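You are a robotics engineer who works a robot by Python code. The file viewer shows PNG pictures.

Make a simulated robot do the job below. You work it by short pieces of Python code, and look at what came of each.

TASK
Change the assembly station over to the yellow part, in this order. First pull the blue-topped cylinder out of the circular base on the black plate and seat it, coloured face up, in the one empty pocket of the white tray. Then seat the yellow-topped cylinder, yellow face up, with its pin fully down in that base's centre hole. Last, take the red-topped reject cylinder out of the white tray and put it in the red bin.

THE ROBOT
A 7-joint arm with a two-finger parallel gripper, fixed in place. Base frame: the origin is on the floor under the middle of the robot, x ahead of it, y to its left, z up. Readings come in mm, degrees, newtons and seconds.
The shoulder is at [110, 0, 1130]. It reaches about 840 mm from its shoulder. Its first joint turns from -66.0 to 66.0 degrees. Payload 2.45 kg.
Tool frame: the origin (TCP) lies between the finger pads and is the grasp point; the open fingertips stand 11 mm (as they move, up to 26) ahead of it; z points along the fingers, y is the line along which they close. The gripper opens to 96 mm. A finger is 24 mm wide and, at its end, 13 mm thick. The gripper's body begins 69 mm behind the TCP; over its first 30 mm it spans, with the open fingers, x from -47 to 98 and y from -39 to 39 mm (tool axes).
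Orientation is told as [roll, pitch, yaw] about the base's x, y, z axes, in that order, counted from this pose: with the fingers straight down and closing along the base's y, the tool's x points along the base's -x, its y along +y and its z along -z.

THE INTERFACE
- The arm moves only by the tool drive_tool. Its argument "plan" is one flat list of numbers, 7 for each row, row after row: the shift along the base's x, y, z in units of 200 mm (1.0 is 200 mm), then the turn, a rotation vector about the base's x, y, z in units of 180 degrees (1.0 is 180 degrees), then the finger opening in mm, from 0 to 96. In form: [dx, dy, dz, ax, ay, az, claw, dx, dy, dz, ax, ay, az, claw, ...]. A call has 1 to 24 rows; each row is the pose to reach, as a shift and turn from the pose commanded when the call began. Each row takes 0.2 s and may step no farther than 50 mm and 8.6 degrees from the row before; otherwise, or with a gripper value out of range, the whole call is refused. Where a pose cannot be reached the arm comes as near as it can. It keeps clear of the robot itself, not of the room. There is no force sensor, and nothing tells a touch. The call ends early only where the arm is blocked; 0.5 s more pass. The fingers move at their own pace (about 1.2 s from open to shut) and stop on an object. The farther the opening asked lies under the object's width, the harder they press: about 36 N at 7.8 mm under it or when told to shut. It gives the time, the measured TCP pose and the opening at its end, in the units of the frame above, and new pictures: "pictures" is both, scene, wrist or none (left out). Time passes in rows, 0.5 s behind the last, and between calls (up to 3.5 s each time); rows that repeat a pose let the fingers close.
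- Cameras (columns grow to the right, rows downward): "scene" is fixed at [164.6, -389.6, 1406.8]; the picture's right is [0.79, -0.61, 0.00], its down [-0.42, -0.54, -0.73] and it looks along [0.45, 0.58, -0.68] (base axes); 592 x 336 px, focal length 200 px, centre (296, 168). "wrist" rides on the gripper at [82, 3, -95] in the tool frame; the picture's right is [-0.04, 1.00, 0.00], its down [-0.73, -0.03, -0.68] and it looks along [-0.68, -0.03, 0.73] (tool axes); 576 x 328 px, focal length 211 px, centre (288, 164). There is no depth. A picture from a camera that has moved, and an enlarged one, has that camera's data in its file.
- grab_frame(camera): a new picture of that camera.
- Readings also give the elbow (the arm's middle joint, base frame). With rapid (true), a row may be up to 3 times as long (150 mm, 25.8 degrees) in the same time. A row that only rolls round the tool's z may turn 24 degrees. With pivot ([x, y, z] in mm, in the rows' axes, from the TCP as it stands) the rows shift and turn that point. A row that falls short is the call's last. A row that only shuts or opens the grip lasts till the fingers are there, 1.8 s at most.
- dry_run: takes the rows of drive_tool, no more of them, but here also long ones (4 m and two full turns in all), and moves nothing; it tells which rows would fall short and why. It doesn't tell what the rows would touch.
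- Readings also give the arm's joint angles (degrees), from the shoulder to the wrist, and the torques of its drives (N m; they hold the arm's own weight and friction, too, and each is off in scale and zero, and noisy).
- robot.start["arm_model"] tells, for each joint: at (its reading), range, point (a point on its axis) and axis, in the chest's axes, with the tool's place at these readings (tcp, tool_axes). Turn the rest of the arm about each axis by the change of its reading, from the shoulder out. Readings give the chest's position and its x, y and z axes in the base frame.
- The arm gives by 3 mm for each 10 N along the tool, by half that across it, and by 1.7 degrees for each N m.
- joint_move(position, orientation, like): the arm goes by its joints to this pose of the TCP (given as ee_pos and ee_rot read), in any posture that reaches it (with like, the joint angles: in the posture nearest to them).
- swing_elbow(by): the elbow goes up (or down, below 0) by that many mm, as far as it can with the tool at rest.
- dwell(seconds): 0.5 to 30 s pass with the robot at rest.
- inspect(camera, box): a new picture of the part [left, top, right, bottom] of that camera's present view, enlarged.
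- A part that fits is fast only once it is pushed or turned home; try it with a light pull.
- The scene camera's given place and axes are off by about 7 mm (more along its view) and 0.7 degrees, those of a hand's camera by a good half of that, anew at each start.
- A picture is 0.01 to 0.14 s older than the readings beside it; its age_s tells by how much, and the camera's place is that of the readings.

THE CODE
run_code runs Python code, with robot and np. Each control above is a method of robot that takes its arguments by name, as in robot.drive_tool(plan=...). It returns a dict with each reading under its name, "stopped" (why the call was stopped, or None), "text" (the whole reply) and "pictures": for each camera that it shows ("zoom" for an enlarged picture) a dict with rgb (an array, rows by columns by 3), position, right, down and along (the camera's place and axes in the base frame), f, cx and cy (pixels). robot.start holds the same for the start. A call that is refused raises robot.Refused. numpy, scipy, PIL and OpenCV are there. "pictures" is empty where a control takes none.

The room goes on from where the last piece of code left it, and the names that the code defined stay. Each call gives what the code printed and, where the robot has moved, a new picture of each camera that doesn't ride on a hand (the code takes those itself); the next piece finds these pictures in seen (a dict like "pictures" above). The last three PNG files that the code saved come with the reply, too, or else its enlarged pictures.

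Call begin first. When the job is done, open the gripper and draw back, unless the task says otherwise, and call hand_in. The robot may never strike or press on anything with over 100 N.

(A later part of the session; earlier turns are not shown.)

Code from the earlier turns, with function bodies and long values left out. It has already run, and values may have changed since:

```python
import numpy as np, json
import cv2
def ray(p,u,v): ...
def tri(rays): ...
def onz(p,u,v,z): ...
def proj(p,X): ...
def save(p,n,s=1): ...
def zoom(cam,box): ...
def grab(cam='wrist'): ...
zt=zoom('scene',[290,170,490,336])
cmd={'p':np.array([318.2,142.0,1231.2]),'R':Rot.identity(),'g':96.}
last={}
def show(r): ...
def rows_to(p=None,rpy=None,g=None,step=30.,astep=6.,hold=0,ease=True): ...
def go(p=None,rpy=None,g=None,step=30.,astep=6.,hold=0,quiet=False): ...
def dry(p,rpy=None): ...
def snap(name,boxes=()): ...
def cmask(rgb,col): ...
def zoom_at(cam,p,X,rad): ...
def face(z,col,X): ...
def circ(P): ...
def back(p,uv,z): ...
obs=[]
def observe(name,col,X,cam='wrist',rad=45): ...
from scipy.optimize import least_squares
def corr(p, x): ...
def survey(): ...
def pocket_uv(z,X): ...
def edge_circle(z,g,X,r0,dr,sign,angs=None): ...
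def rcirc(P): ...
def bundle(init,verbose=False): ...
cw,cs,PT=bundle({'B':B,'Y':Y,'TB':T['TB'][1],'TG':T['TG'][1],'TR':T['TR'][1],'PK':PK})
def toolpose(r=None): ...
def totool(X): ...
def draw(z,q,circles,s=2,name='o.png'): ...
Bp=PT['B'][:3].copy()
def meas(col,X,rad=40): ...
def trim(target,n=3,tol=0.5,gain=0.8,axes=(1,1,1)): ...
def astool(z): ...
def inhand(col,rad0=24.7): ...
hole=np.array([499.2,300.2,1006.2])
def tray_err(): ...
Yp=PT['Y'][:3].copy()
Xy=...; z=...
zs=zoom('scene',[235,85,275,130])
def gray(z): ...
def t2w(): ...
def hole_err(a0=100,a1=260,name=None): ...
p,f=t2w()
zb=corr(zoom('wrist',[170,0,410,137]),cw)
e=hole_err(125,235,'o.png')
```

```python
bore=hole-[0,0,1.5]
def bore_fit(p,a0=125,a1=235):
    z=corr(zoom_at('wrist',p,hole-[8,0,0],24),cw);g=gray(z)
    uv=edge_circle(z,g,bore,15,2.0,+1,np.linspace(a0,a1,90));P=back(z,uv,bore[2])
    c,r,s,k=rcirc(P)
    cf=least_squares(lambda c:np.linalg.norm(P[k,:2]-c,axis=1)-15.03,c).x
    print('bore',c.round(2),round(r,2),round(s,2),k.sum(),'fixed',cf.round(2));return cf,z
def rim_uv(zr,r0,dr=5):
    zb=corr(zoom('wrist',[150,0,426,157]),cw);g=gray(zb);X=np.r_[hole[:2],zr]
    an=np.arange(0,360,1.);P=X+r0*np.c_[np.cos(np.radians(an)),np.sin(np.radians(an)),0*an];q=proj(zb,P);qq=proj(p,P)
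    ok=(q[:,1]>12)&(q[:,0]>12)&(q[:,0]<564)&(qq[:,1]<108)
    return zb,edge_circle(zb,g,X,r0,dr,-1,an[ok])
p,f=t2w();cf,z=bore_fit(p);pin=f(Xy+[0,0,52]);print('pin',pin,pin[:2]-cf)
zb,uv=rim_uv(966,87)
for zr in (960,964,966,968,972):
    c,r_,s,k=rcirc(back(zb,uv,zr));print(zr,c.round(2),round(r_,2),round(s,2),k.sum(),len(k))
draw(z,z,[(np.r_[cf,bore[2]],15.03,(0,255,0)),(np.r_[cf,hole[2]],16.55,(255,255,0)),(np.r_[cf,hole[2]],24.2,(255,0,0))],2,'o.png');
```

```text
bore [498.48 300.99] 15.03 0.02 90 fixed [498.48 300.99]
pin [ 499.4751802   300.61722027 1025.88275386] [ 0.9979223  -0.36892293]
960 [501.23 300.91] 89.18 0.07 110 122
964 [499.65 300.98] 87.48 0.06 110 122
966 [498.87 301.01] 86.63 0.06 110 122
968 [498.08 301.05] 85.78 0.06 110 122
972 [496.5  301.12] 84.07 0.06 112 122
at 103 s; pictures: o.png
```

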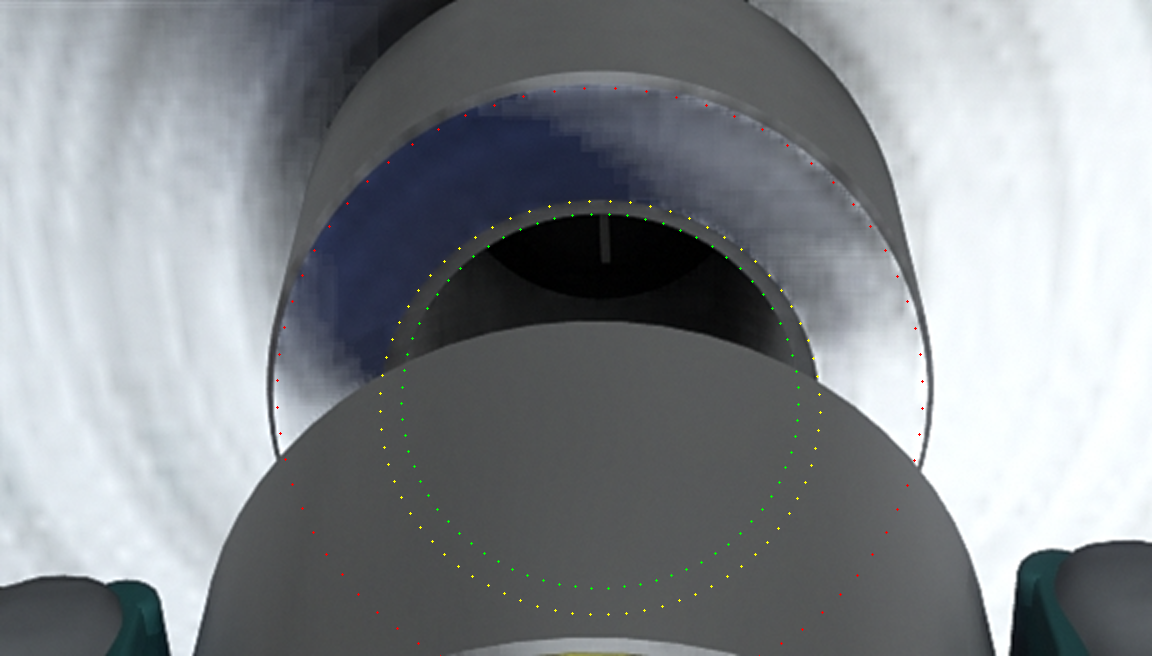

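```python
def base_err():
    global p
    p,f=t2w();zb,uv=rim_uv(967,86.2,4)
    c,r_,s,k=rcirc(back(zb,uv,967));X=np.r_[c,967];Xs=zb['position']+(X-zb['position'])*86.2/r_
    H=Xs+[0,0,hole[2]-967]
    pin=f(Xy+[0,0,52]);top=f(Xy)
    print('  rim',X.round(2),round(r_,2),'sd',round(s,2),k.sum(),len(k),'mouth',H.round(2),'| pin-mouth',(pin-H).round(2),'top-mouth',(top-H).round(2))
    return pin-H
e=base_err()
r=go(cmd['p']+[-e[0],-e[1],-15],step=4,hold=2);e=base_err()
for i in range(4):
    if np.hypot(*e[:2])<0.4:break
    r=go(cmd['p']+[-0.8*e[0],-0.8*e[1],0],hold=2);e=base_err()
zs=zoom('scene',[245,98,267,124]);save(zs,'z1.png',2)
save(zoom('wrist',[230,60,346,126]),'z0.png',2)
```

```text
rim [498.54 301.04 967.  ] 86.23 sd 0.08 109 124 mouth [ 498.51  301.05 1006.26] | pin-mouth [ 0.96 -0.43 19.62] top-mouth [ 1.01 -0.37 71.62]
t 104.2 pos [498.8, 300.3, 1059.9] rot [-0.1, 0.0, -0.1] w 50.0 stop None 
  q [-30.6, 36.0, 11.1, 79.3, -7.2, 65.4, 42.8] tau [-0.19, -14.56, 0.96, -4.9, 0.02, 0.05, -0.03] elbow [289.1, 112.2, 1374.8]
  rim [498.32 298.44 967.  ] 85.91 sd 0.06 102 116 mouth [ 498.59  298.43 1005.56] | pin-mouth [0.06 0.35 5.07] top-mouth [ 0.08  0.5  57.07]
at 104 s; pictures: scene, z1.png, z0.png
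```

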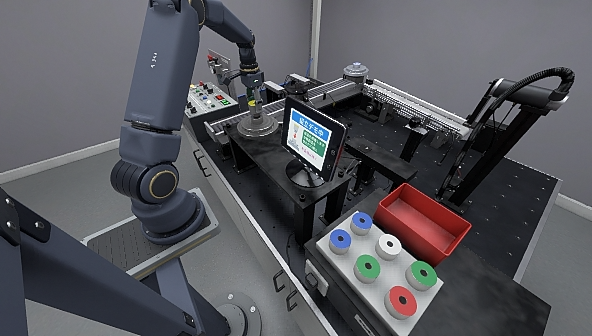

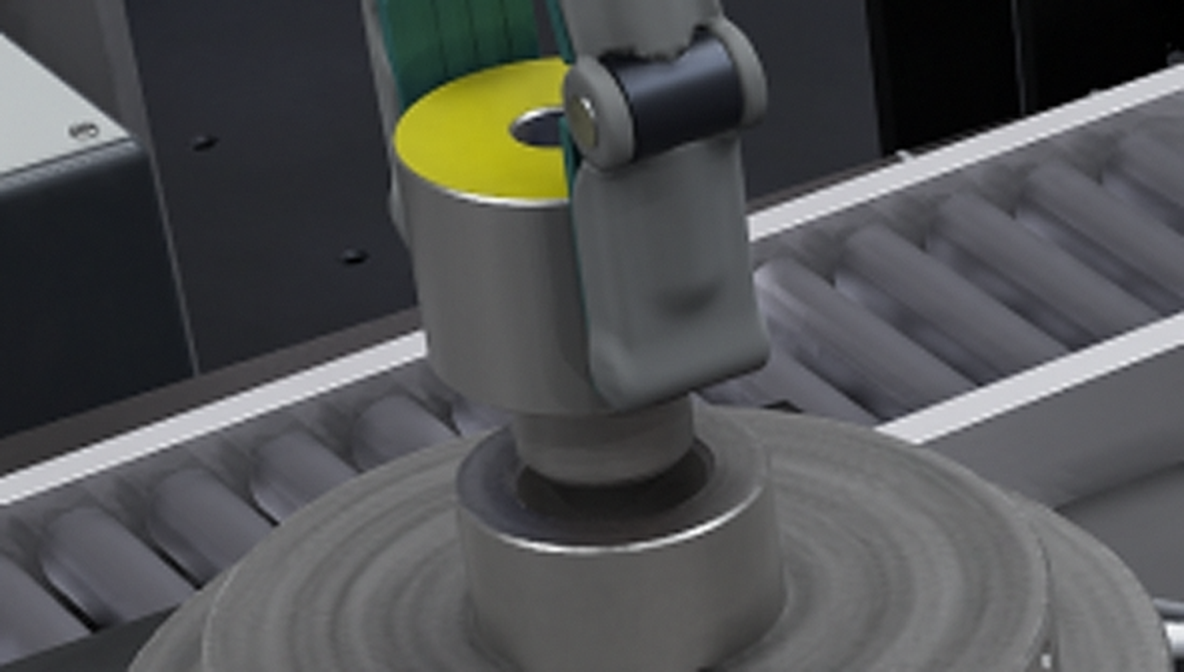

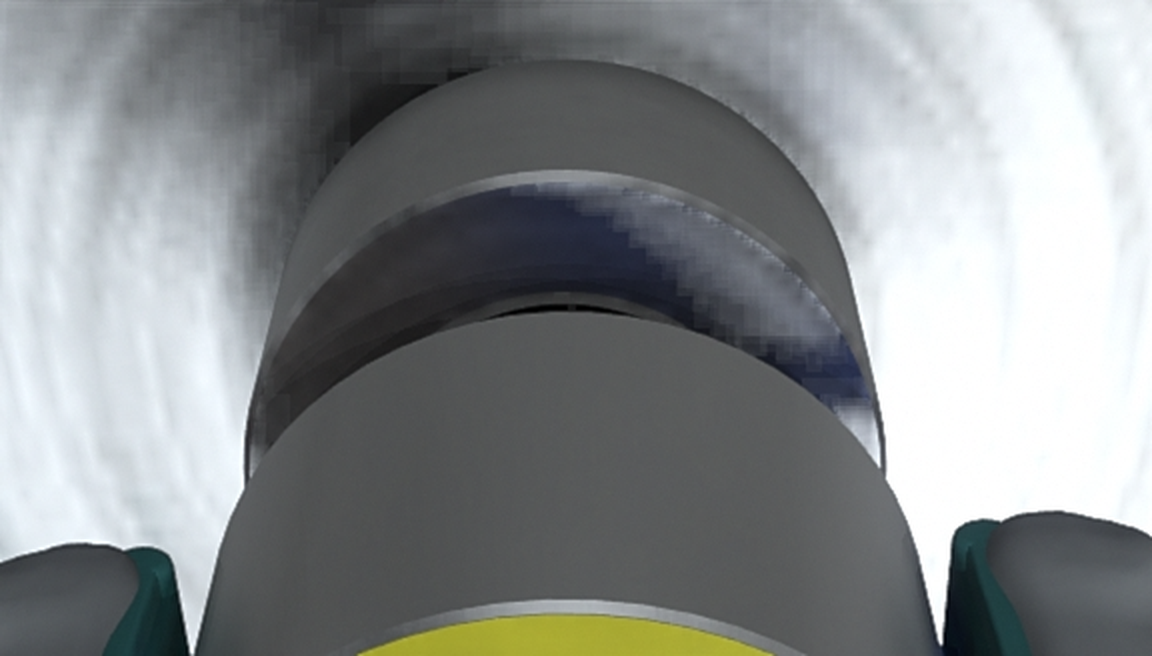

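```python
Xy0=Xy.copy()
for i in range(5):
    z0=e[2]
    r=go(cmd['p']+[-0.4*e[0],-0.4*e[1],-4],step=1.5,hold=1)
    z,Xy=inhand('yellow');e=base_err()
    if z0-e[2]<2 or np.abs(Xy-Xy0).max()>1: print('lag or slip');break
print(cmd['p'])
zs=zoom('scene',[245,98,267,124]);save(zs,'z1.png',2)
save(zoom('wrist',[230,60,346,126]),'z0.png',2)
```

```text
t 105.2 pos [498.7, 300.1, 1055.2] rot [0.0, 0.0, -0.1] w 50.0 stop None 
  q [-30.6, 36.3, 11.1, 79.6, -7.3, 64.8, 42.8] tau [-0.39, -13.58, 0.86, -4.78, -0.02, -0.06, -0.03] elbow [288.6, 113.9, 1374.0]
yellow top in tool [ 0.01 -0.15 -3.67] sd 0.09 532 569
  rim [498.92 300.64 967.  ] 86.53 sd 0.06 103 114 mouth [ 498.61  300.66 1006.91] | pin-mouth [0.35 0.4  1.07] top-mouth [ 0.35  0.45 53.07]
t 106.1 pos [499.1, 299.1, 1051.5] rot [-0.1, 0.0, -0.1] w 50.0 stop None 
  q [-30.5, 36.5, 11.0, 80.1, -7.3, 64.1, 42.7] tau [-0.07, -13.84, 0.89, -5.05, 0.03, 0.03, -0.05] elbow [291.0, 113.3, 1371.5]
yellow top in tool [ 0.05 -0.15 -3.73] sd 0.08 520 569
  rim [499.76 300.1  967.  ] 86.45 sd 0.07 99 110 mouth [ 499.52  300.11 1006.73] | pin-mouth [ 0.48 -0.63 -3.34] top-mouth [ 0.45 -0.55 48.66]
t 107.0 pos [498.4, 299.6, 1047.0] rot [-0.1, 0.0, -0.1] w 50.0 stop None 
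  q [-30.6, 36.7, 11.0, 80.5, -7.4, 63.5, 42.9] tau [-0.3, -13.81, 0.93, -4.91, 0.0, 0.01, -0.03] elbow [292.4, 114.2, 1370.9]
yellow top in tool [ 0.04 -0.15 -3.72] sd 0.09 527 569
  rim [498.95 298.66 967.  ] 86.04 sd 0.07 104 110 mouth [ 499.1   298.66 1005.87] | pin-mouth [-0.02 -0.17 -7.  ] top-mouth [-0.05 -0.12 45.  ]
t 107.9 pos [498.7, 301.0, 1043.3] rot [0.0, 0.0, -0.1] w 50.0 stop None 
  q [-30.6, 37.0, 10.9, 80.7, -7.4, 62.9, 42.9] tau [-0.35, -14.02, 0.99, -4.69, -0.01, 0.0, -0.02] elbow [293.6, 114.1, 1373.6]
yellow top in tool [ 0.06 -0.14 -3.76] sd 0.09 519 570
  rim [499.53 299.48 967.  ] 86.76 sd 0.06 104 108 mouth [ 499.    299.51 1007.32] | pin-mouth [  0.28   0.07 -11.01] top-mouth [ 0.25  0.08 40.99]
t 108.8 pos [498.7, 299.7, 1038.5] rot [0.0, 0.0, -0.1] w 50.0 stop None 
  q [-30.6, 37.2, 10.9, 81.3, -7.5, 62.2, 42.9] tau [-0.09, -14.58, 0.97, -4.76, 0.02, 0.02, -0.04] elbow [293.1, 113.1, 1371.7]
yellow top in tool [ 0.   -0.15 -3.65] sd 0.09 533 569
  rim [500.54 299.62 967.  ] 86.62 sd 0.07 104 106 mouth [ 500.15  299.64 1007.02] | pin-mouth [ -0.32  -0.53 -15.37] top-mouth [-0.3  -0.42 36.63]
[ 498.87695176  301.05258699 1040.        ]
at 109 s; pictures: scene, z1.png, z0.png
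```

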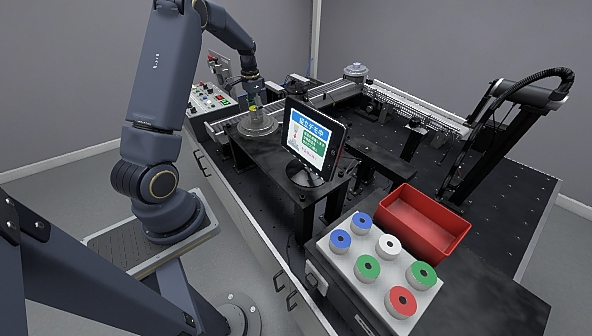

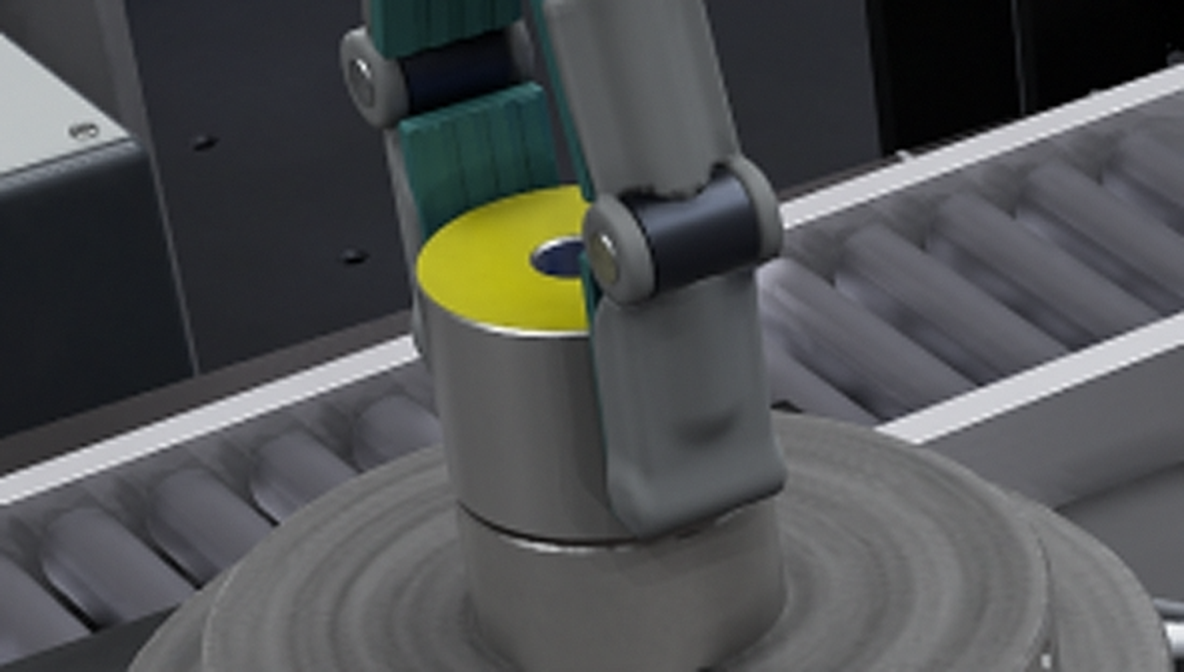

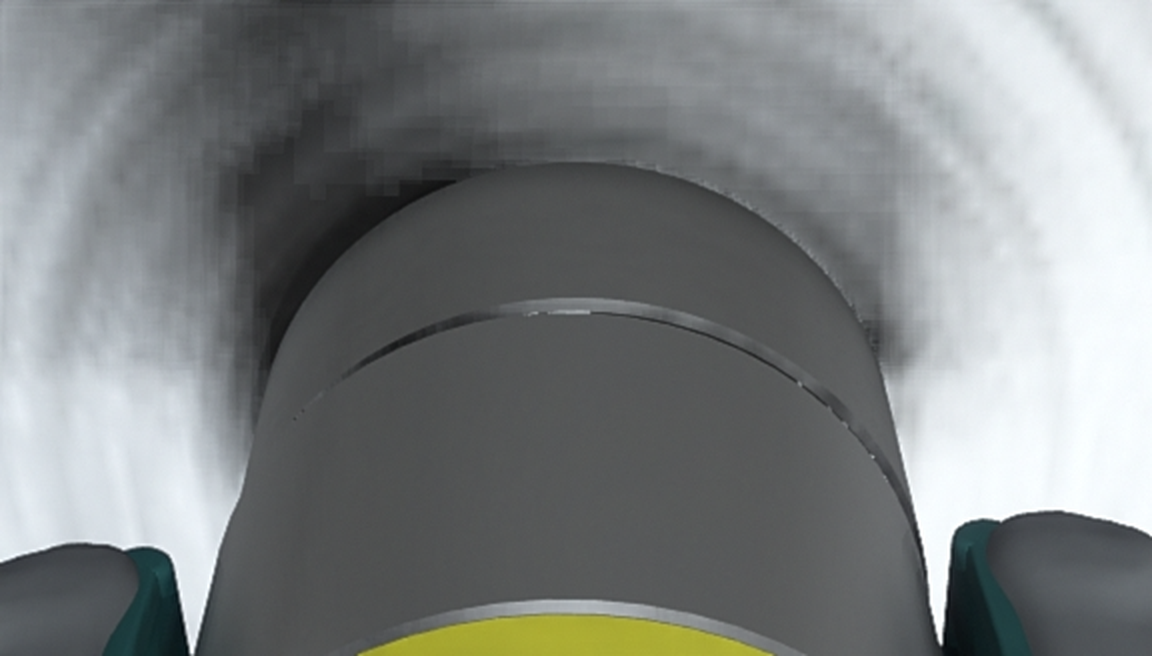

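```python
for dz in (-2.5,-2):
    r=go(cmd['p']+[0.1,0.1,dz],step=1.3,hold=2)
    z,Xy=inhand('yellow');e=base_err()
print(cmd['p'])
zs=zoom('scene',[245,98,267,124]);save(zs,'z1.png',2)
save(zoom('wrist',[230,60,346,126]),'z0.png',2)
```

```text
t 109.7 pos [499.0, 298.3, 1036.8] rot [0.0, 0.0, -0.1] w 50.0 stop None 
  q [-30.6, 37.3, 10.9, 81.4, -7.5, 62.0, 42.9] tau [-0.49, -12.43, 0.75, -4.05, -0.09, -0.1, 0.04] elbow [293.1, 113.1, 1371.7]
yellow top in tool [ 0.   -0.15 -3.66] sd 0.09 530 569
  rim [499.11 299.16 967.  ] 86.29 sd 0.06 97 105 mouth [ 499.03  299.17 1006.37] | pin-mouth [ -0.18  -0.54 -16.8 ] top-mouth [-0.17 -0.39 35.2 ]
t 110.6 pos [499.0, 298.3, 1036.8] rot [-0.1, 0.0, -0.1] w 50.0 stop None 
  q [-30.6, 37.3, 10.8, 81.4, -7.5, 62.0, 43.0] tau [-0.31, -10.51, 0.69, -3.74, 0.02, 0.04, -0.04] elbow [293.1, 113.1, 1371.7]
yellow top in tool [ 0.   -0.15 -3.67] sd 0.09 529 568
  rim [499.14 299.14 967.  ] 86.27 sd 0.06 97 105 mouth [ 499.08  299.15 1006.33] | pin-mouth [ -0.16  -0.52 -16.81] top-mouth [-0.18 -0.37 35.19]
[ 499.07695176  301.25258699 1035.5       ]
at 111 s; pictures: scene, z1.png, z0.png
```

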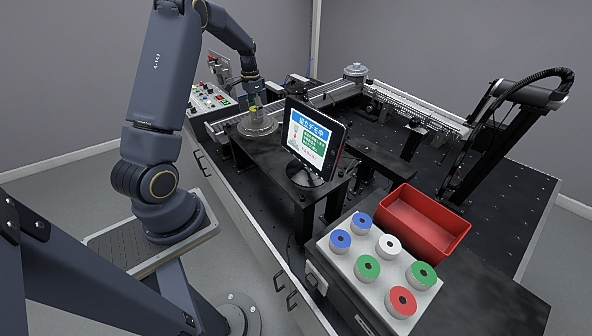

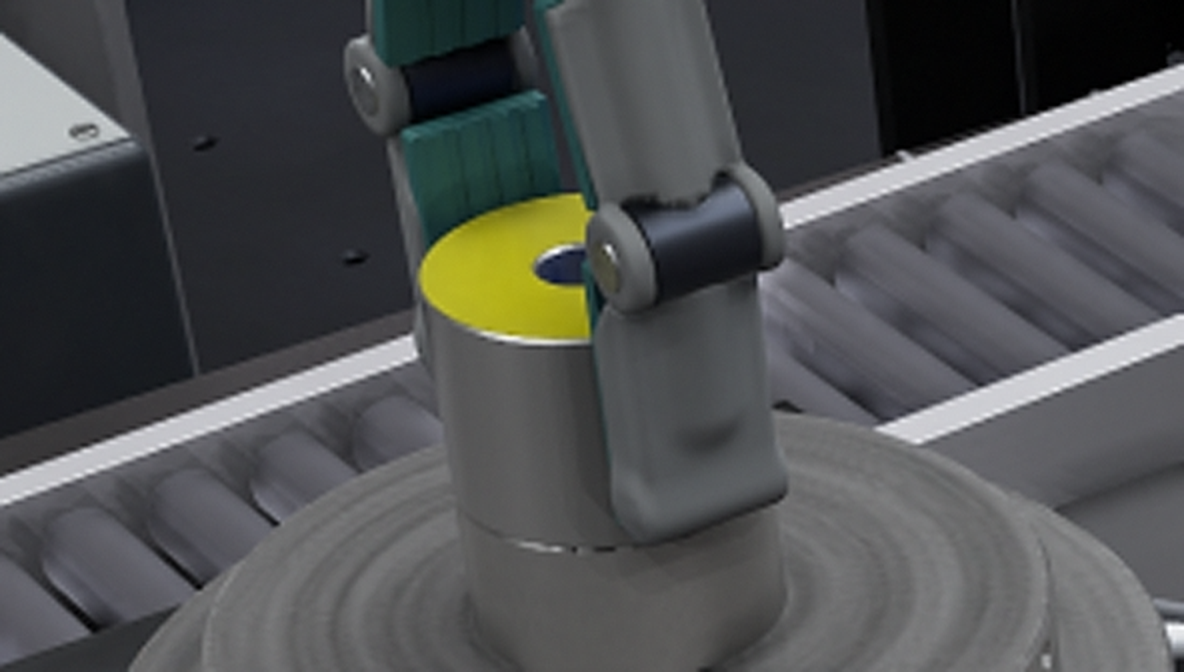

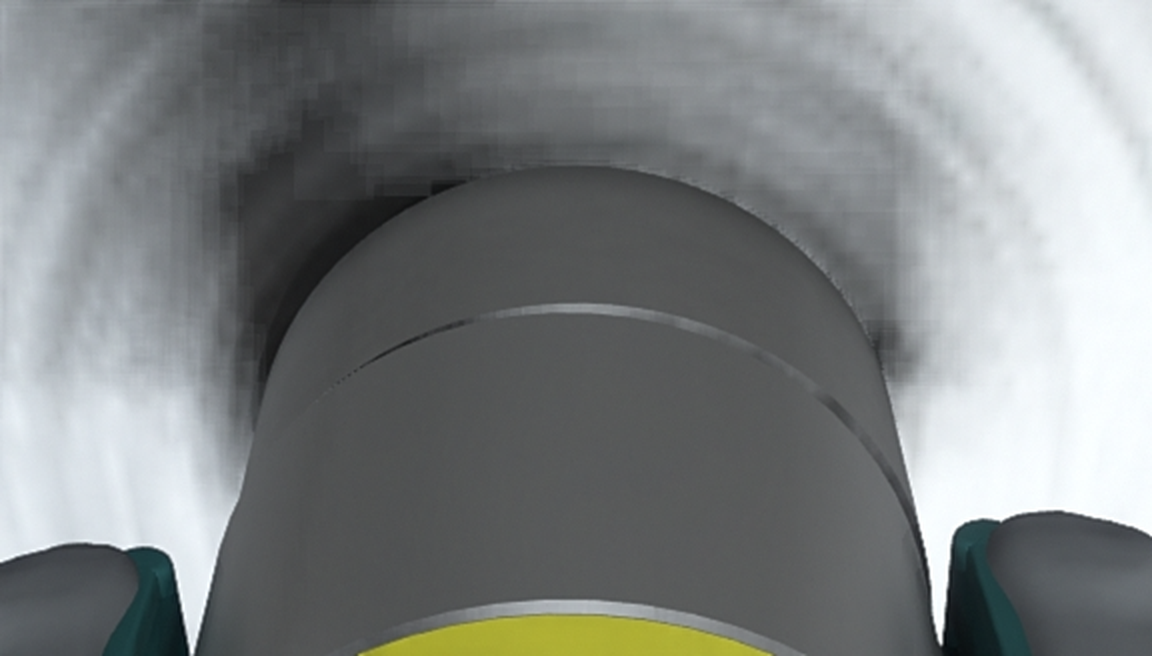

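```python
go(cmd['p']+[0,0,1.5],hold=1,quiet=True)
r=go(g=72,hold=3)
go(cmd['p']+[0,0,45],step=10,quiet=True)
r=go([480,300,1160],step=25,hold=2)
meas('yellow',Bp)
zs=zoom('scene',[235,95,295,155]);save(zs,'z1.png',2)
o=observe('YB','yellow',np.array([495.73,300.23,1041.2]),'scene');obs.pop()
go([370,260,1240],quiet=True)
go([365,-300,1240],step=40,quiet=True)
r=go([440,-345,1120],hold=2)
Wc=corr(grab(),cw);save(Wc,'w1.png',2)
```

```text
t 112.8 pos [500.7, 300.1, 1036.2] rot [-0.1, 0.0, -0.1] w 71.5 stop None 
  q [-30.6, 37.6, 10.8, 81.4, -7.5, 61.8, 43.0] tau [-0.33, -13.24, 0.87, -4.36, 0.0, 0.03, -0.03] elbow [293.2, 118.6, 1369.0]
t 115.5 pos [480.3, 298.4, 1158.6] rot [-0.1, 0.0, -0.1] w 71.5 stop None 
  q [-31.6, 28.8, 11.7, 71.9, -5.8, 79.9, 43.0] tau [0.05, -12.38, 0.67, -4.84, 0.05, 0.1, -0.07] elbow [261.3, 97.8, 1399.9]
yellow c [498.85 299.97] r 24.58 sd 0.07 n 508 558 tool [-18.55   1.8  117.45]
YB scene c [495.93 299.98] r 24.68 sd 0.23
t 121.9 pos [439.7, -346.6, 1118.4] rot [0.0, 0.0, -0.2] w 71.5 stop None 
  q [23.6, 34.2, -36.7, 76.8, 20.2, 75.6, -60.3] tau [-0.72, -12.38, -2.24, -4.09, -0.1, -0.05, -0.02] elbow [286.5, -95.1, 1383.8]
at 122 s; pictures: scene, z1.png, w1.png
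```

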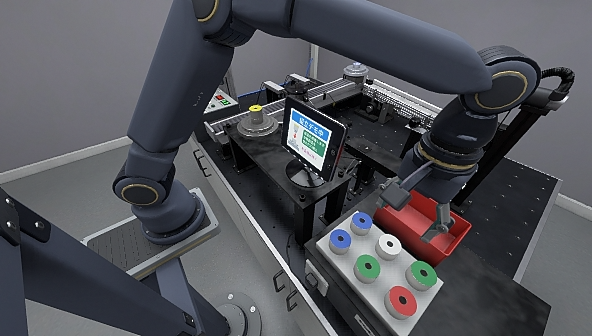

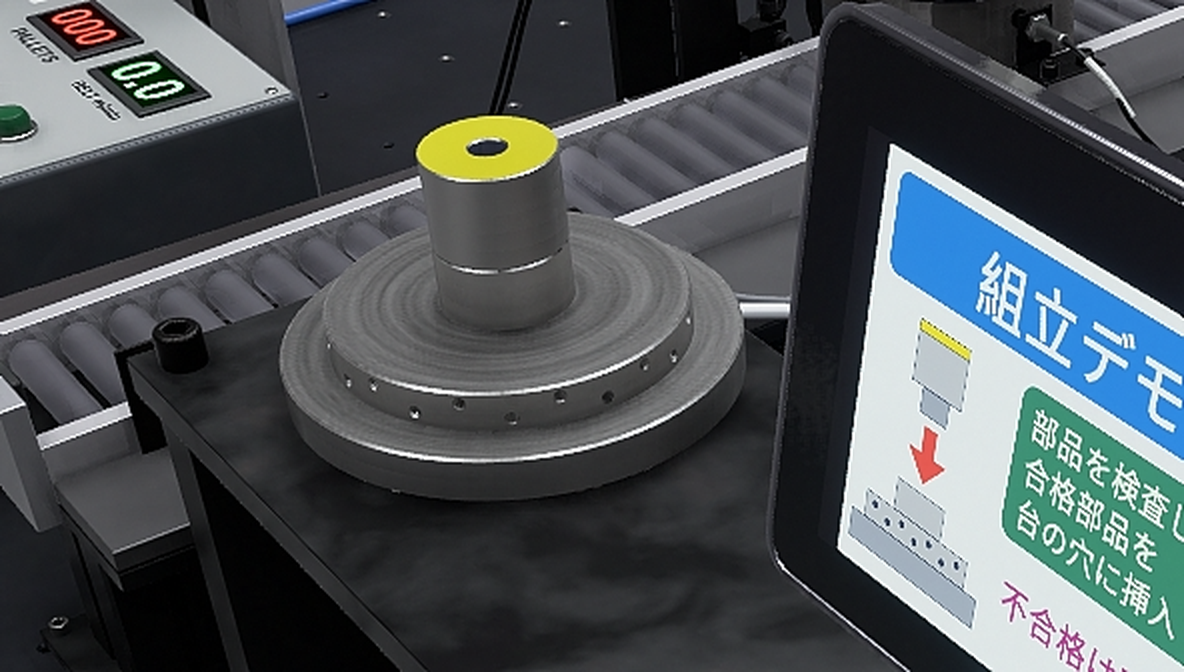

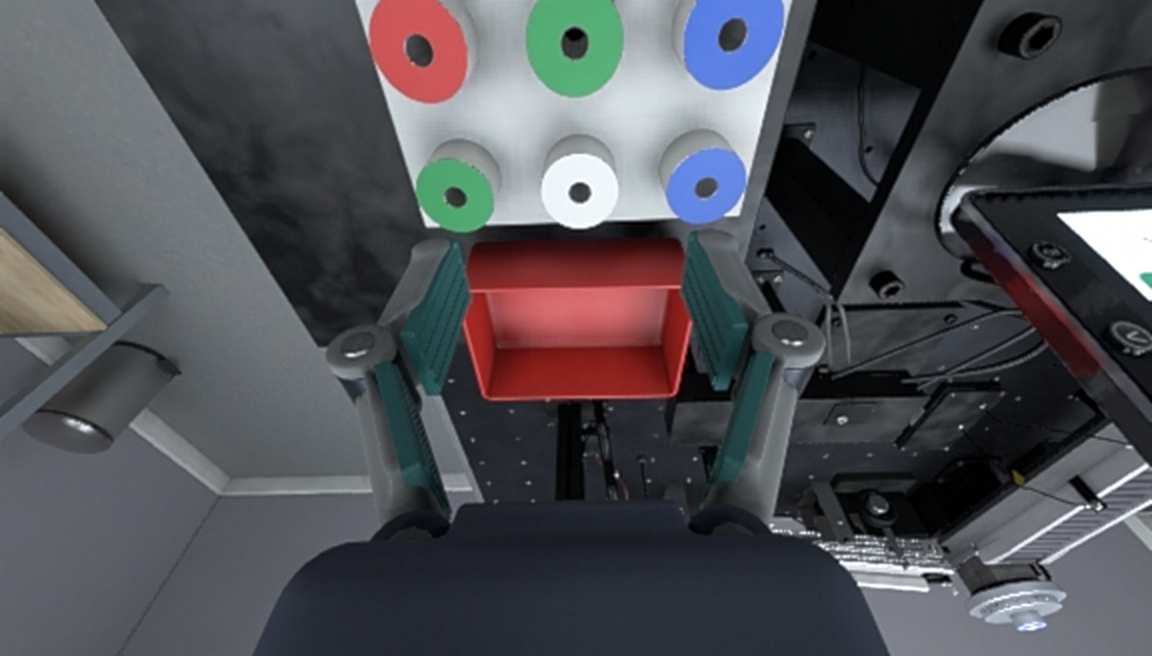

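```python
qt=corr(zt,cs)
A,e=tri([ray(qt,327,26),ray(Wc,679/2,398/2)]);print('far y+',A,e)
Bq,e=tri([ray(qt,462,110),ray(Wc,484/2,401/2)]);print('far y-',Bq,e)
zr=(A[2]+Bq[2])/2
print('near y+',onz(qt,272,66,zr),'near y-',onz(qt,405,177,zr))
print('near rim (wrist)',onz(Wc,288,288/2,zr))
print('outer bottom near',onz(Wc,288,241/2,903),onz(qt,264,90,903),onz(qt,388,194,903))
for zf in (895,900,905,910): print('floor far',zf,onz(Wc,662/2,345/2,zf),onz(Wc,495/2,349/2,zf))
dry([398.6,-425.3,954]);dry([590,-345,950])
r=go([540,-345,1120],hold=2)
Wd=corr(grab(),cw);save(Wd,'w1.png',2)
```

```text
far y+ [ 641.02288823 -271.39848865  998.43258379] [1.47, 1.47]
far y- [ 665.49603835 -439.68060933  977.28846842] [0.51, 0.51]
near y+ [ 533.30173982 -264.72110251  987.8605261 ] near y- [ 520.42581782 -433.01238228  987.8605261 ]
near rim (wrist) [ 531.65947157 -350.24968601  987.8605261 ]
outer bottom near [ 546.65333977 -350.95109265  903.        ] [ 561.71147643 -258.74055786  903.        ] [ 555.52584562 -439.0740102   903.        ]
floor far 895 [ 682.29862757 -264.71025022  895.        ] [ 680.92457188 -444.14272762  895.        ]
floor far 900 [ 677.24380026 -265.93128367  900.        ] [ 675.89124176 -442.55652849  900.        ]
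floor far 905 [ 672.18897296 -267.15231711  905.        ] [ 670.85791165 -440.97032937  905.        ]
floor far 910 [ 667.13414565 -268.37335055  910.        ] [ 665.82458153 -439.38413024  910.        ]
every row is in reach
every row is in reach
t 123.3 pos [541.4, -348.4, 1120.0] rot [0.0, 0.0, -0.1] w 71.5 stop None 
  q [26.2, 49.8, -32.3, 47.0, 24.1, 88.1, -49.0] tau [-0.77, -15.25, -1.54, -4.08, 0.04, -0.05, 0.01] elbow [336.0, -129.9, 1316.3]
at 123 s; pictures: scene, w1.png
```

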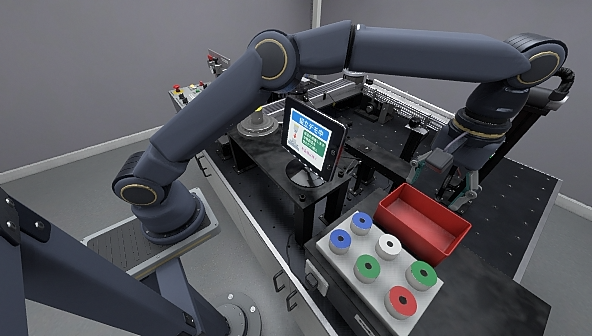

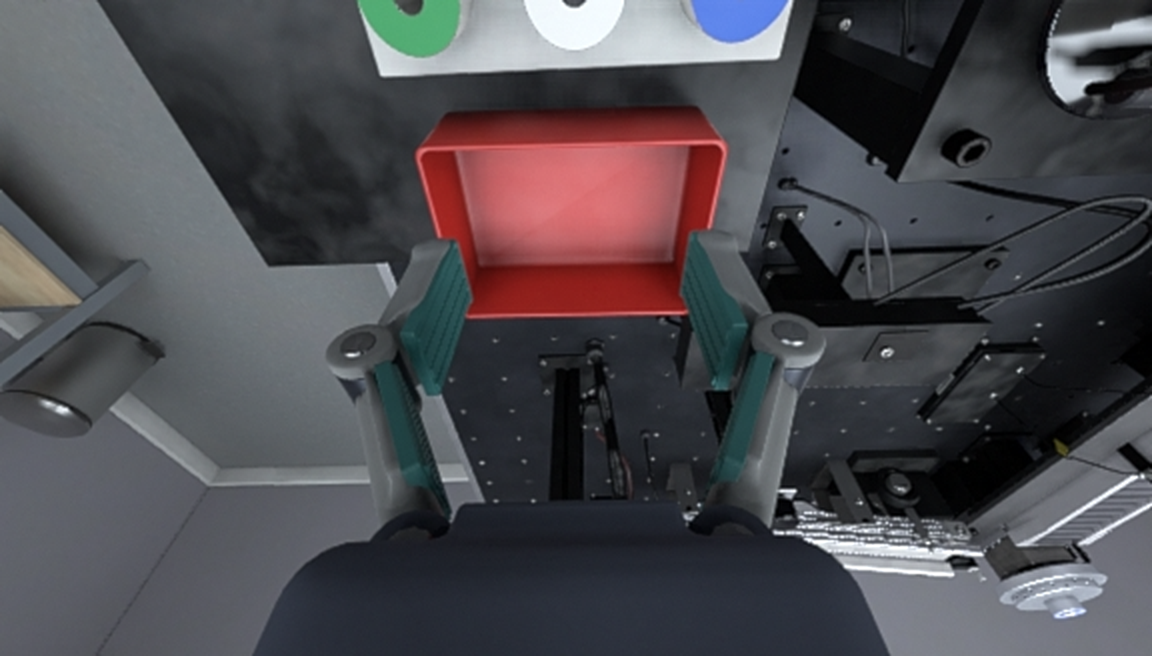

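```python
for nm,a,b in [('near rim mid',(576,288),(572,143)),('far rim mid',(582,400),(577,315)),('outer bottom near',(576,241),(571,109)),('floor far',(579,347),(576,264))]:
    X,e=tri([ray(Wc,a[0]/2,a[1]/2),ray(Wd,b[0]/2,b[1]/2)]);print(nm,X.round(1),e)
for nm,a,b in [('near y+',(272,66),(724,142)),('near y-',(405,177),(419,150))]:
    X,e=tri([ray(qt,*a),ray(Wd,b[0]/2,b[1]/2)]);print(nm,X.round(1),e)
Rp=PT['TR'][:3].copy()
go([Rp[0],Rp[1],1080],g=64,quiet=True)
r=go([Rp[0],Rp[1],1000],step=15,hold=2)
z,c,rr=meas('red',Rp)
save(grab(),'w1.png',2)
```

```text
near rim mid [ 543.4 -349.8  972.5] [0.92, 0.92]
far rim mid [ 663.5 -350.7  979.9] [0.24, 0.24]
outer bottom near [ 543.7 -350.4  907.9] [0.41, 0.41]
floor far [ 665.2 -352.3  911.3] [0.62, 0.62]
near y+ [ 547.1 -262.   971.4] [2.13, 2.13]
near y- [ 547.2 -438.1  958.5] [2.22, 2.22]
t 126.7 pos [398.3, -425.9, 999.8] rot [0.0, 0.0, -0.2] w 64.6 stop None 
  q [36.6, 48.2, -33.2, 76.5, 27.2, 63.2, -73.0] tau [-0.56, -14.32, -2.39, -3.71, -0.01, -0.05, -0.04] elbow [305.1, -166.0, 1324.2]
red c [ 397.78 -424.62] r 24.09 sd 0.07 n 497 530 tool [ 0.52  1.28 41.78]
at 127 s; pictures: scene, w1.png
```

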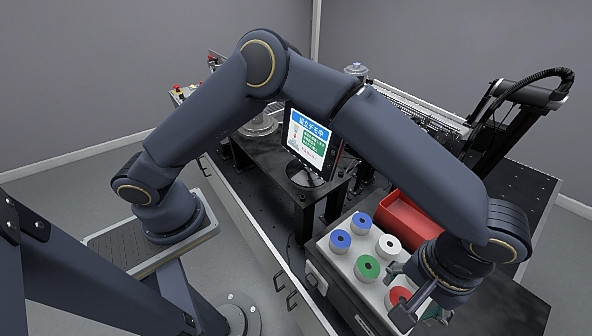

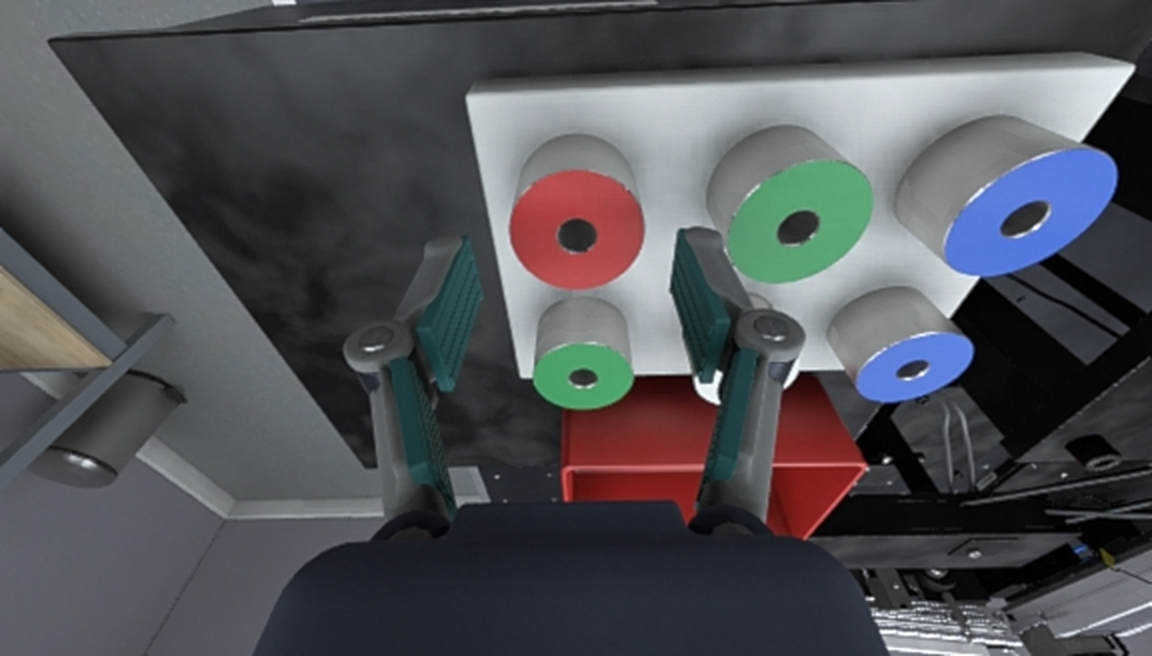

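```python
r=go(cmd['p']+[-0.3,1.0,-20],g=61,step=8,hold=2)
z,c,rr=meas('red',Rp)
r=go([cmd['p'][0],cmd['p'][1],955],step=6,hold=2)
for i in range(4):
    z,Xr=inhand('red',24.3)
    d=np.array([-(Xr[0]-0.2),Xr[1]+0.15,-(Xr[2]+3.5)])
    if np.abs(d).max()<0.7:break
    assert np.abs(d).max()<5
    go(cmd['p']+0.7*d,hold=2)
save(grab(),'w0.png',2)
r=go(g=38,hold=4)
z,Xr=inhand('red',24.3)
r=go(cmd['p']+[0,0,24],step=3,hold=1)
z,Xr=inhand('red',24.3)
save(grab(),'w1.png',2)
```

```text
t 127.8 pos [399.9, -425.5, 979.4] rot [0.0, 0.0, -0.2] w 60.3 stop None 
  q [36.9, 49.8, -32.2, 77.3, 27.9, 60.7, -73.4] tau [-0.37, -14.42, -2.46, -3.55, -0.06, 0.03, -0.02] elbow [309.1, -170.3, 1319.1]
red c [ 398.58 -424.93] r 24.37 sd 0.07 n 473 525 tool [ 1.32  0.57 21.38]
t 129.3 pos [399.8, -426.5, 954.7] rot [0.0, 0.0, -0.1] w 60.3 stop None 
  q [37.5, 52.0, -31.0, 78.2, 28.7, 57.6, -74.0] tau [-0.38, -14.55, -2.56, -3.67, -0.04, 0.02, -0.01] elbow [314.0, -173.7, 1309.3]
red top in tool [ 1.13  0.5  -4.17] sd 0.07 505 564
t 130.0 pos [398.5, -425.3, 955.6] rot [0.0, 0.0, -0.1] w 60.3 stop None 
  q [37.5, 51.7, -31.0, 78.6, 28.7, 57.5, -74.1] tau [-0.27, -13.63, -2.5, -3.95, -0.02, 0.07, -0.02] elbow [313.3, -174.9, 1313.0]
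red top in tool [ 0.4  -0.14 -2.9 ] sd 0.07 502 558
t 132.0 pos [398.5, -425.3, 955.7] rot [0.0, 0.0, -0.1] w 49.7 stop None 
  q [37.5, 51.7, -31.0, 78.6, 28.7, 57.5, -74.1] tau [-0.27, -14.03, -2.35, -3.64, 0.0, -0.01, -0.03] elbow [313.3, -174.9, 1313.0]
red top in tool [ 0.34 -0.11 -2.81] sd 0.08 418 564
t 133.9 pos [398.5, -425.2, 978.9] rot [0.0, 0.0, -0.1] w 49.7 stop None 
  q [37.1, 49.5, -31.7, 77.9, 27.4, 60.2, -73.3] tau [-0.34, -14.76, -2.74, -4.5, -0.06, 0.09, 0.0] elbow [310.0, -169.2, 1324.1]
red top in tool [ 0.88 -0.1  19.42] sd 0.07 402 525
at 134 s; pictures: scene, w0.png, w1.png
```

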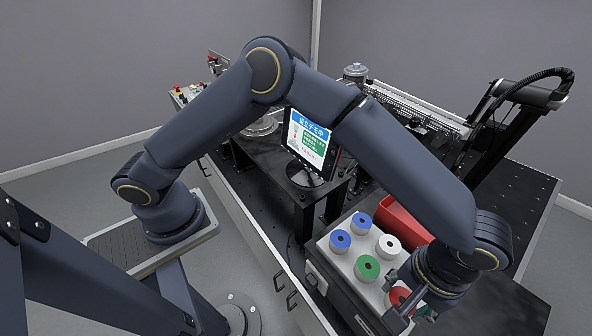

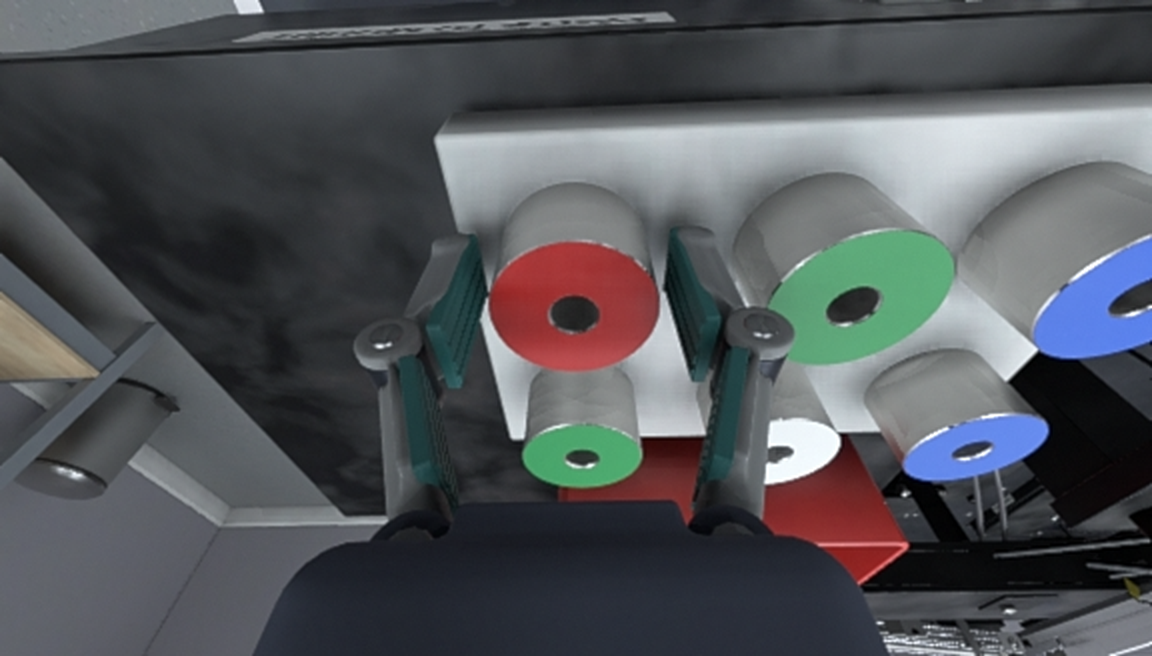

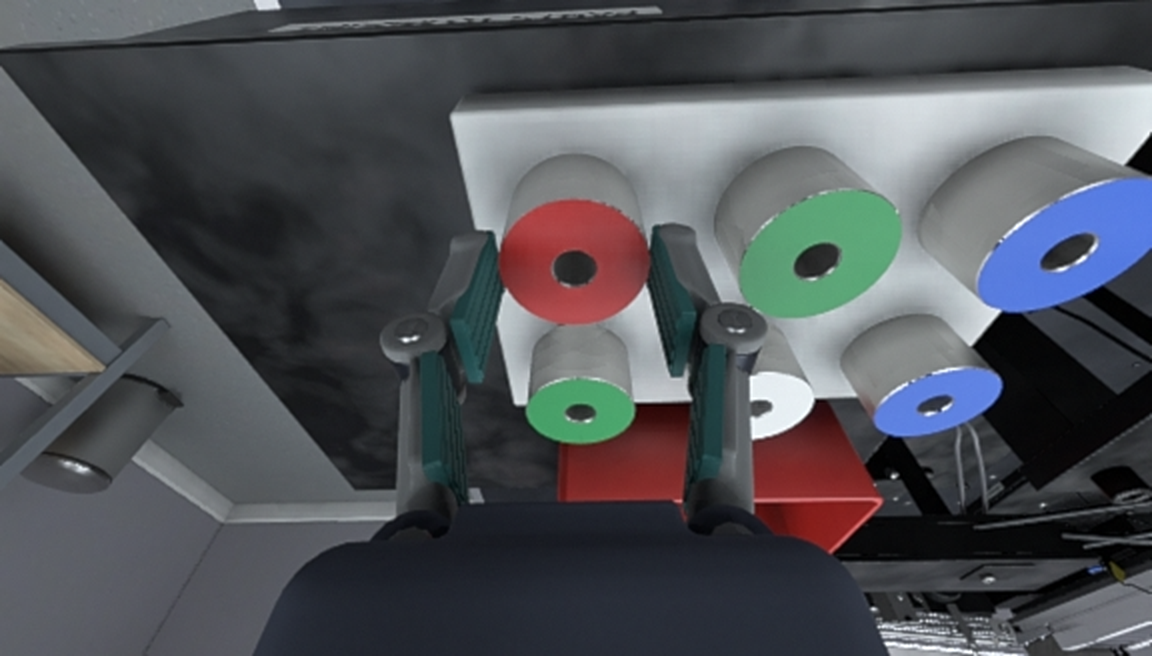

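```python
print(last['text']);print(cmd)
r=robot.dwell(seconds=1.0);last.update(r);show(r)
save(zoom('wrist',[215,70,360,175]),'z0.png',2)
save(zoom('scene',[360,262,450,336]),'z1.png',2)
for n,col in (('TR','red'),('TG','green')): meas(col,PT[n][:3])
meas('blue',np.array([399,-265.2,958.]));
```

```text
time: 133.9
ee_pos: [398.5, -425.2, 978.9]
ee_rot: [0.0, 0.0, -0.1]
gripper_width: 49.7
joint angles: [37.1, 49.5, -31.7, 77.9, 27.4, 60.2, -73.3]
joint torques: [-0.34, -14.76, -2.74, -4.5, -0.06, 0.09, 0.0]
elbow: [310.0, -169.2, 1324.1]
joints allow a turn about the tool's z of: [260.0, -120.0]
chest position: [109.1, -0.3, 1130.5]
chest axes: [[1.0, 0.0, 0.0], [0.0, 1.0, 0.0], [0.0, 0.0, 1.0]]
{'p': array([ 397.704126  , -423.87065722,  979.46827712]), 'R': Rotation.from_matrix(array([[ 1.00000000e+00,  0.00000000e+00,  0.00000000e+00],
                            [ 0.00000000e+00,  1.00000000e+00, -2.13821177e-50],
                            [ 0.00000000e+00,  2.13821177e-50,  1.00000000e+00]])), 'g': 38}
t 134.9 pos [398.6, -425.3, 978.8] rot [0.0, 0.0, -0.1] w 49.7 stop None 
  q [37.1, 49.5, -31.7, 77.9, 27.4, 60.2, -73.3] tau [-0.39, -14.96, -2.65, -4.28, -0.05, 0.01, -0.02] elbow [310.0, -169.2, 1324.1]
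red c [ 398.92 -425.45] r 24.43 sd 0.07 n 376 531 tool [-0.32 -0.15 20.78]
green c [ 399.32 -346.12] r 24.23 sd 0.07 n 469 539 tool [-0.58 79.18 20.94]
blue c [ 399.2  -266.61] r 24.57 sd 0.1 n 446 585 tool [ -0.32 158.69  20.8 ]
at 135 s; pictures: scene, z0.png, z1.png
```

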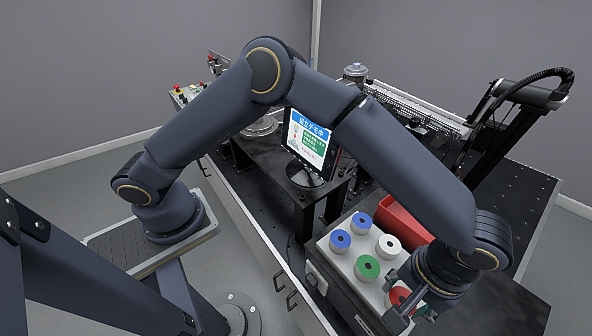

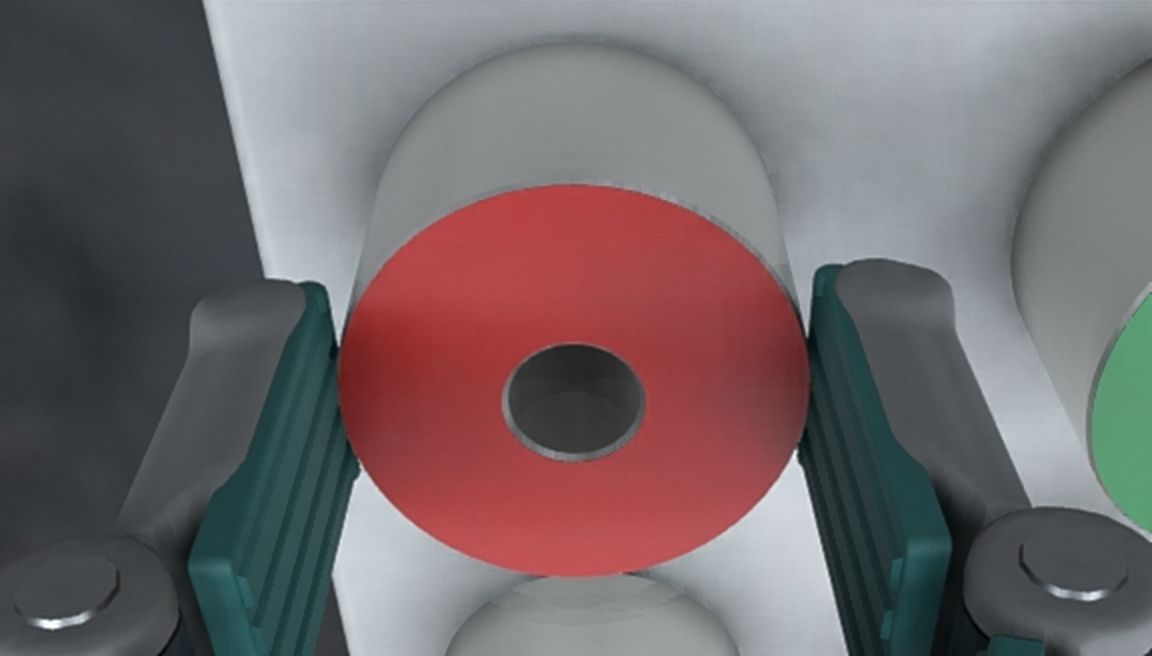

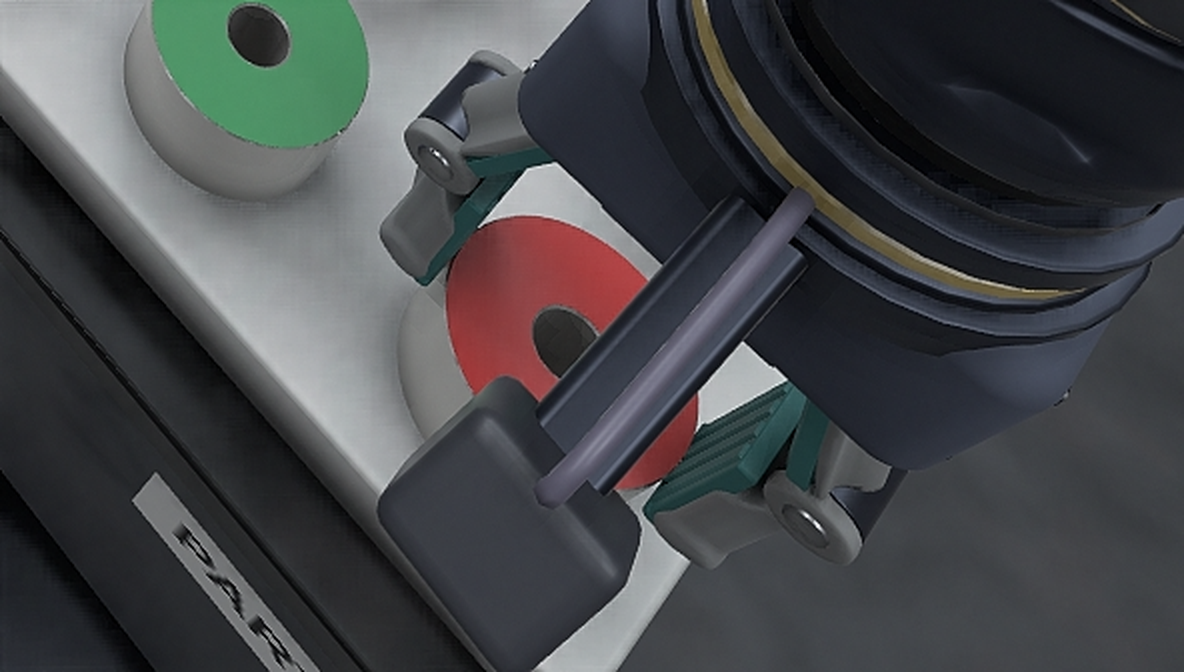

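```python
r=go(g=61,hold=3)
r=go([cmd['p'][0],cmd['p'][1],953],step=6,hold=2)
z,Xr=inhand('red',24.4)
r=go(g=55,hold=1)
r=go(g=0,hold=7)
z,Xr0=inhand('red',24.4)
for i in range(2):
    r=go(cmd['p']+[0,0,2.5],step=1.3,hold=1)
    z,Xr=inhand('red',24.4)
save(zoom('wrist',[215,70,360,200]),'z0.png',2)
```

```text
t 136.3 pos [398.0, -424.5, 979.9] rot [0.0, 0.0, -0.1] w 61.2 stop None 
  q [37.1, 49.4, -31.7, 77.9, 27.4, 60.3, -73.3] tau [-0.27, -13.79, -2.35, -3.76, -0.03, 0.02, -0.03] elbow [310.0, -169.2, 1324.1]
t 137.8 pos [398.2, -425.0, 953.0] rot [0.0, 0.0, -0.1] w 61.2 stop None 
  q [37.0, 52.2, -32.0, 78.7, 29.8, 57.5, -74.9] tau [-0.4, -14.56, -2.49, -3.51, -0.07, 0.03, -0.02] elbow [316.0, -173.1, 1309.5]
red top in tool [ 0.25  0.4  -5.43] sd 0.07 503 565
t 138.8 pos [398.2, -425.0, 953.0] rot [0.0, 0.0, -0.1] w 55.1 stop None 
  q [37.0, 52.2, -32.0, 78.7, 29.8, 57.5, -74.9] tau [-0.35, -14.11, -2.49, -3.67, -0.02, 0.02, -0.02] elbow [316.0, -173.1, 1309.5]
t 141.2 pos [398.2, -424.9, 953.1] rot [0.0, 0.0, -0.2] w 49.6 stop None 
  q [37.0, 52.2, -32.0, 78.7, 29.8, 57.4, -74.9] tau [-0.23, -13.92, -2.44, -3.78, -0.04, 0.16, -0.02] elbow [316.0, -173.1, 1309.5]
red top in tool [ 0.18 -0.13 -5.31] sd 0.07 452 566
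t 142.0 pos [398.2, -424.4, 956.0] rot [0.0, 0.0, -0.1] w 49.6 stop None 
  q [36.9, 52.0, -32.0, 78.8, 29.6, 57.7, -74.8] tau [-0.39, -15.24, -2.97, -4.05, -0.05, 0.06, 0.0] elbow [314.2, -173.4, 1310.4]
red top in tool [ 0.17 -0.11 -5.3 ] sd 0.08 445 568
t 142.7 pos [398.0, -425.0, 956.8] rot [0.0, 0.0, -0.1] w 49.6 stop None 
  q [36.9, 51.7, -32.1, 78.7, 29.5, 58.0, -74.7] tau [-0.33, -15.02, -2.88, -4.37, -0.06, 0.09, 0.0] elbow [314.6, -172.2, 1311.7]
red top in tool [ 0.18 -0.13 -5.31] sd 0.07 451 565
at 143 s; pictures: scene, z0.png
```

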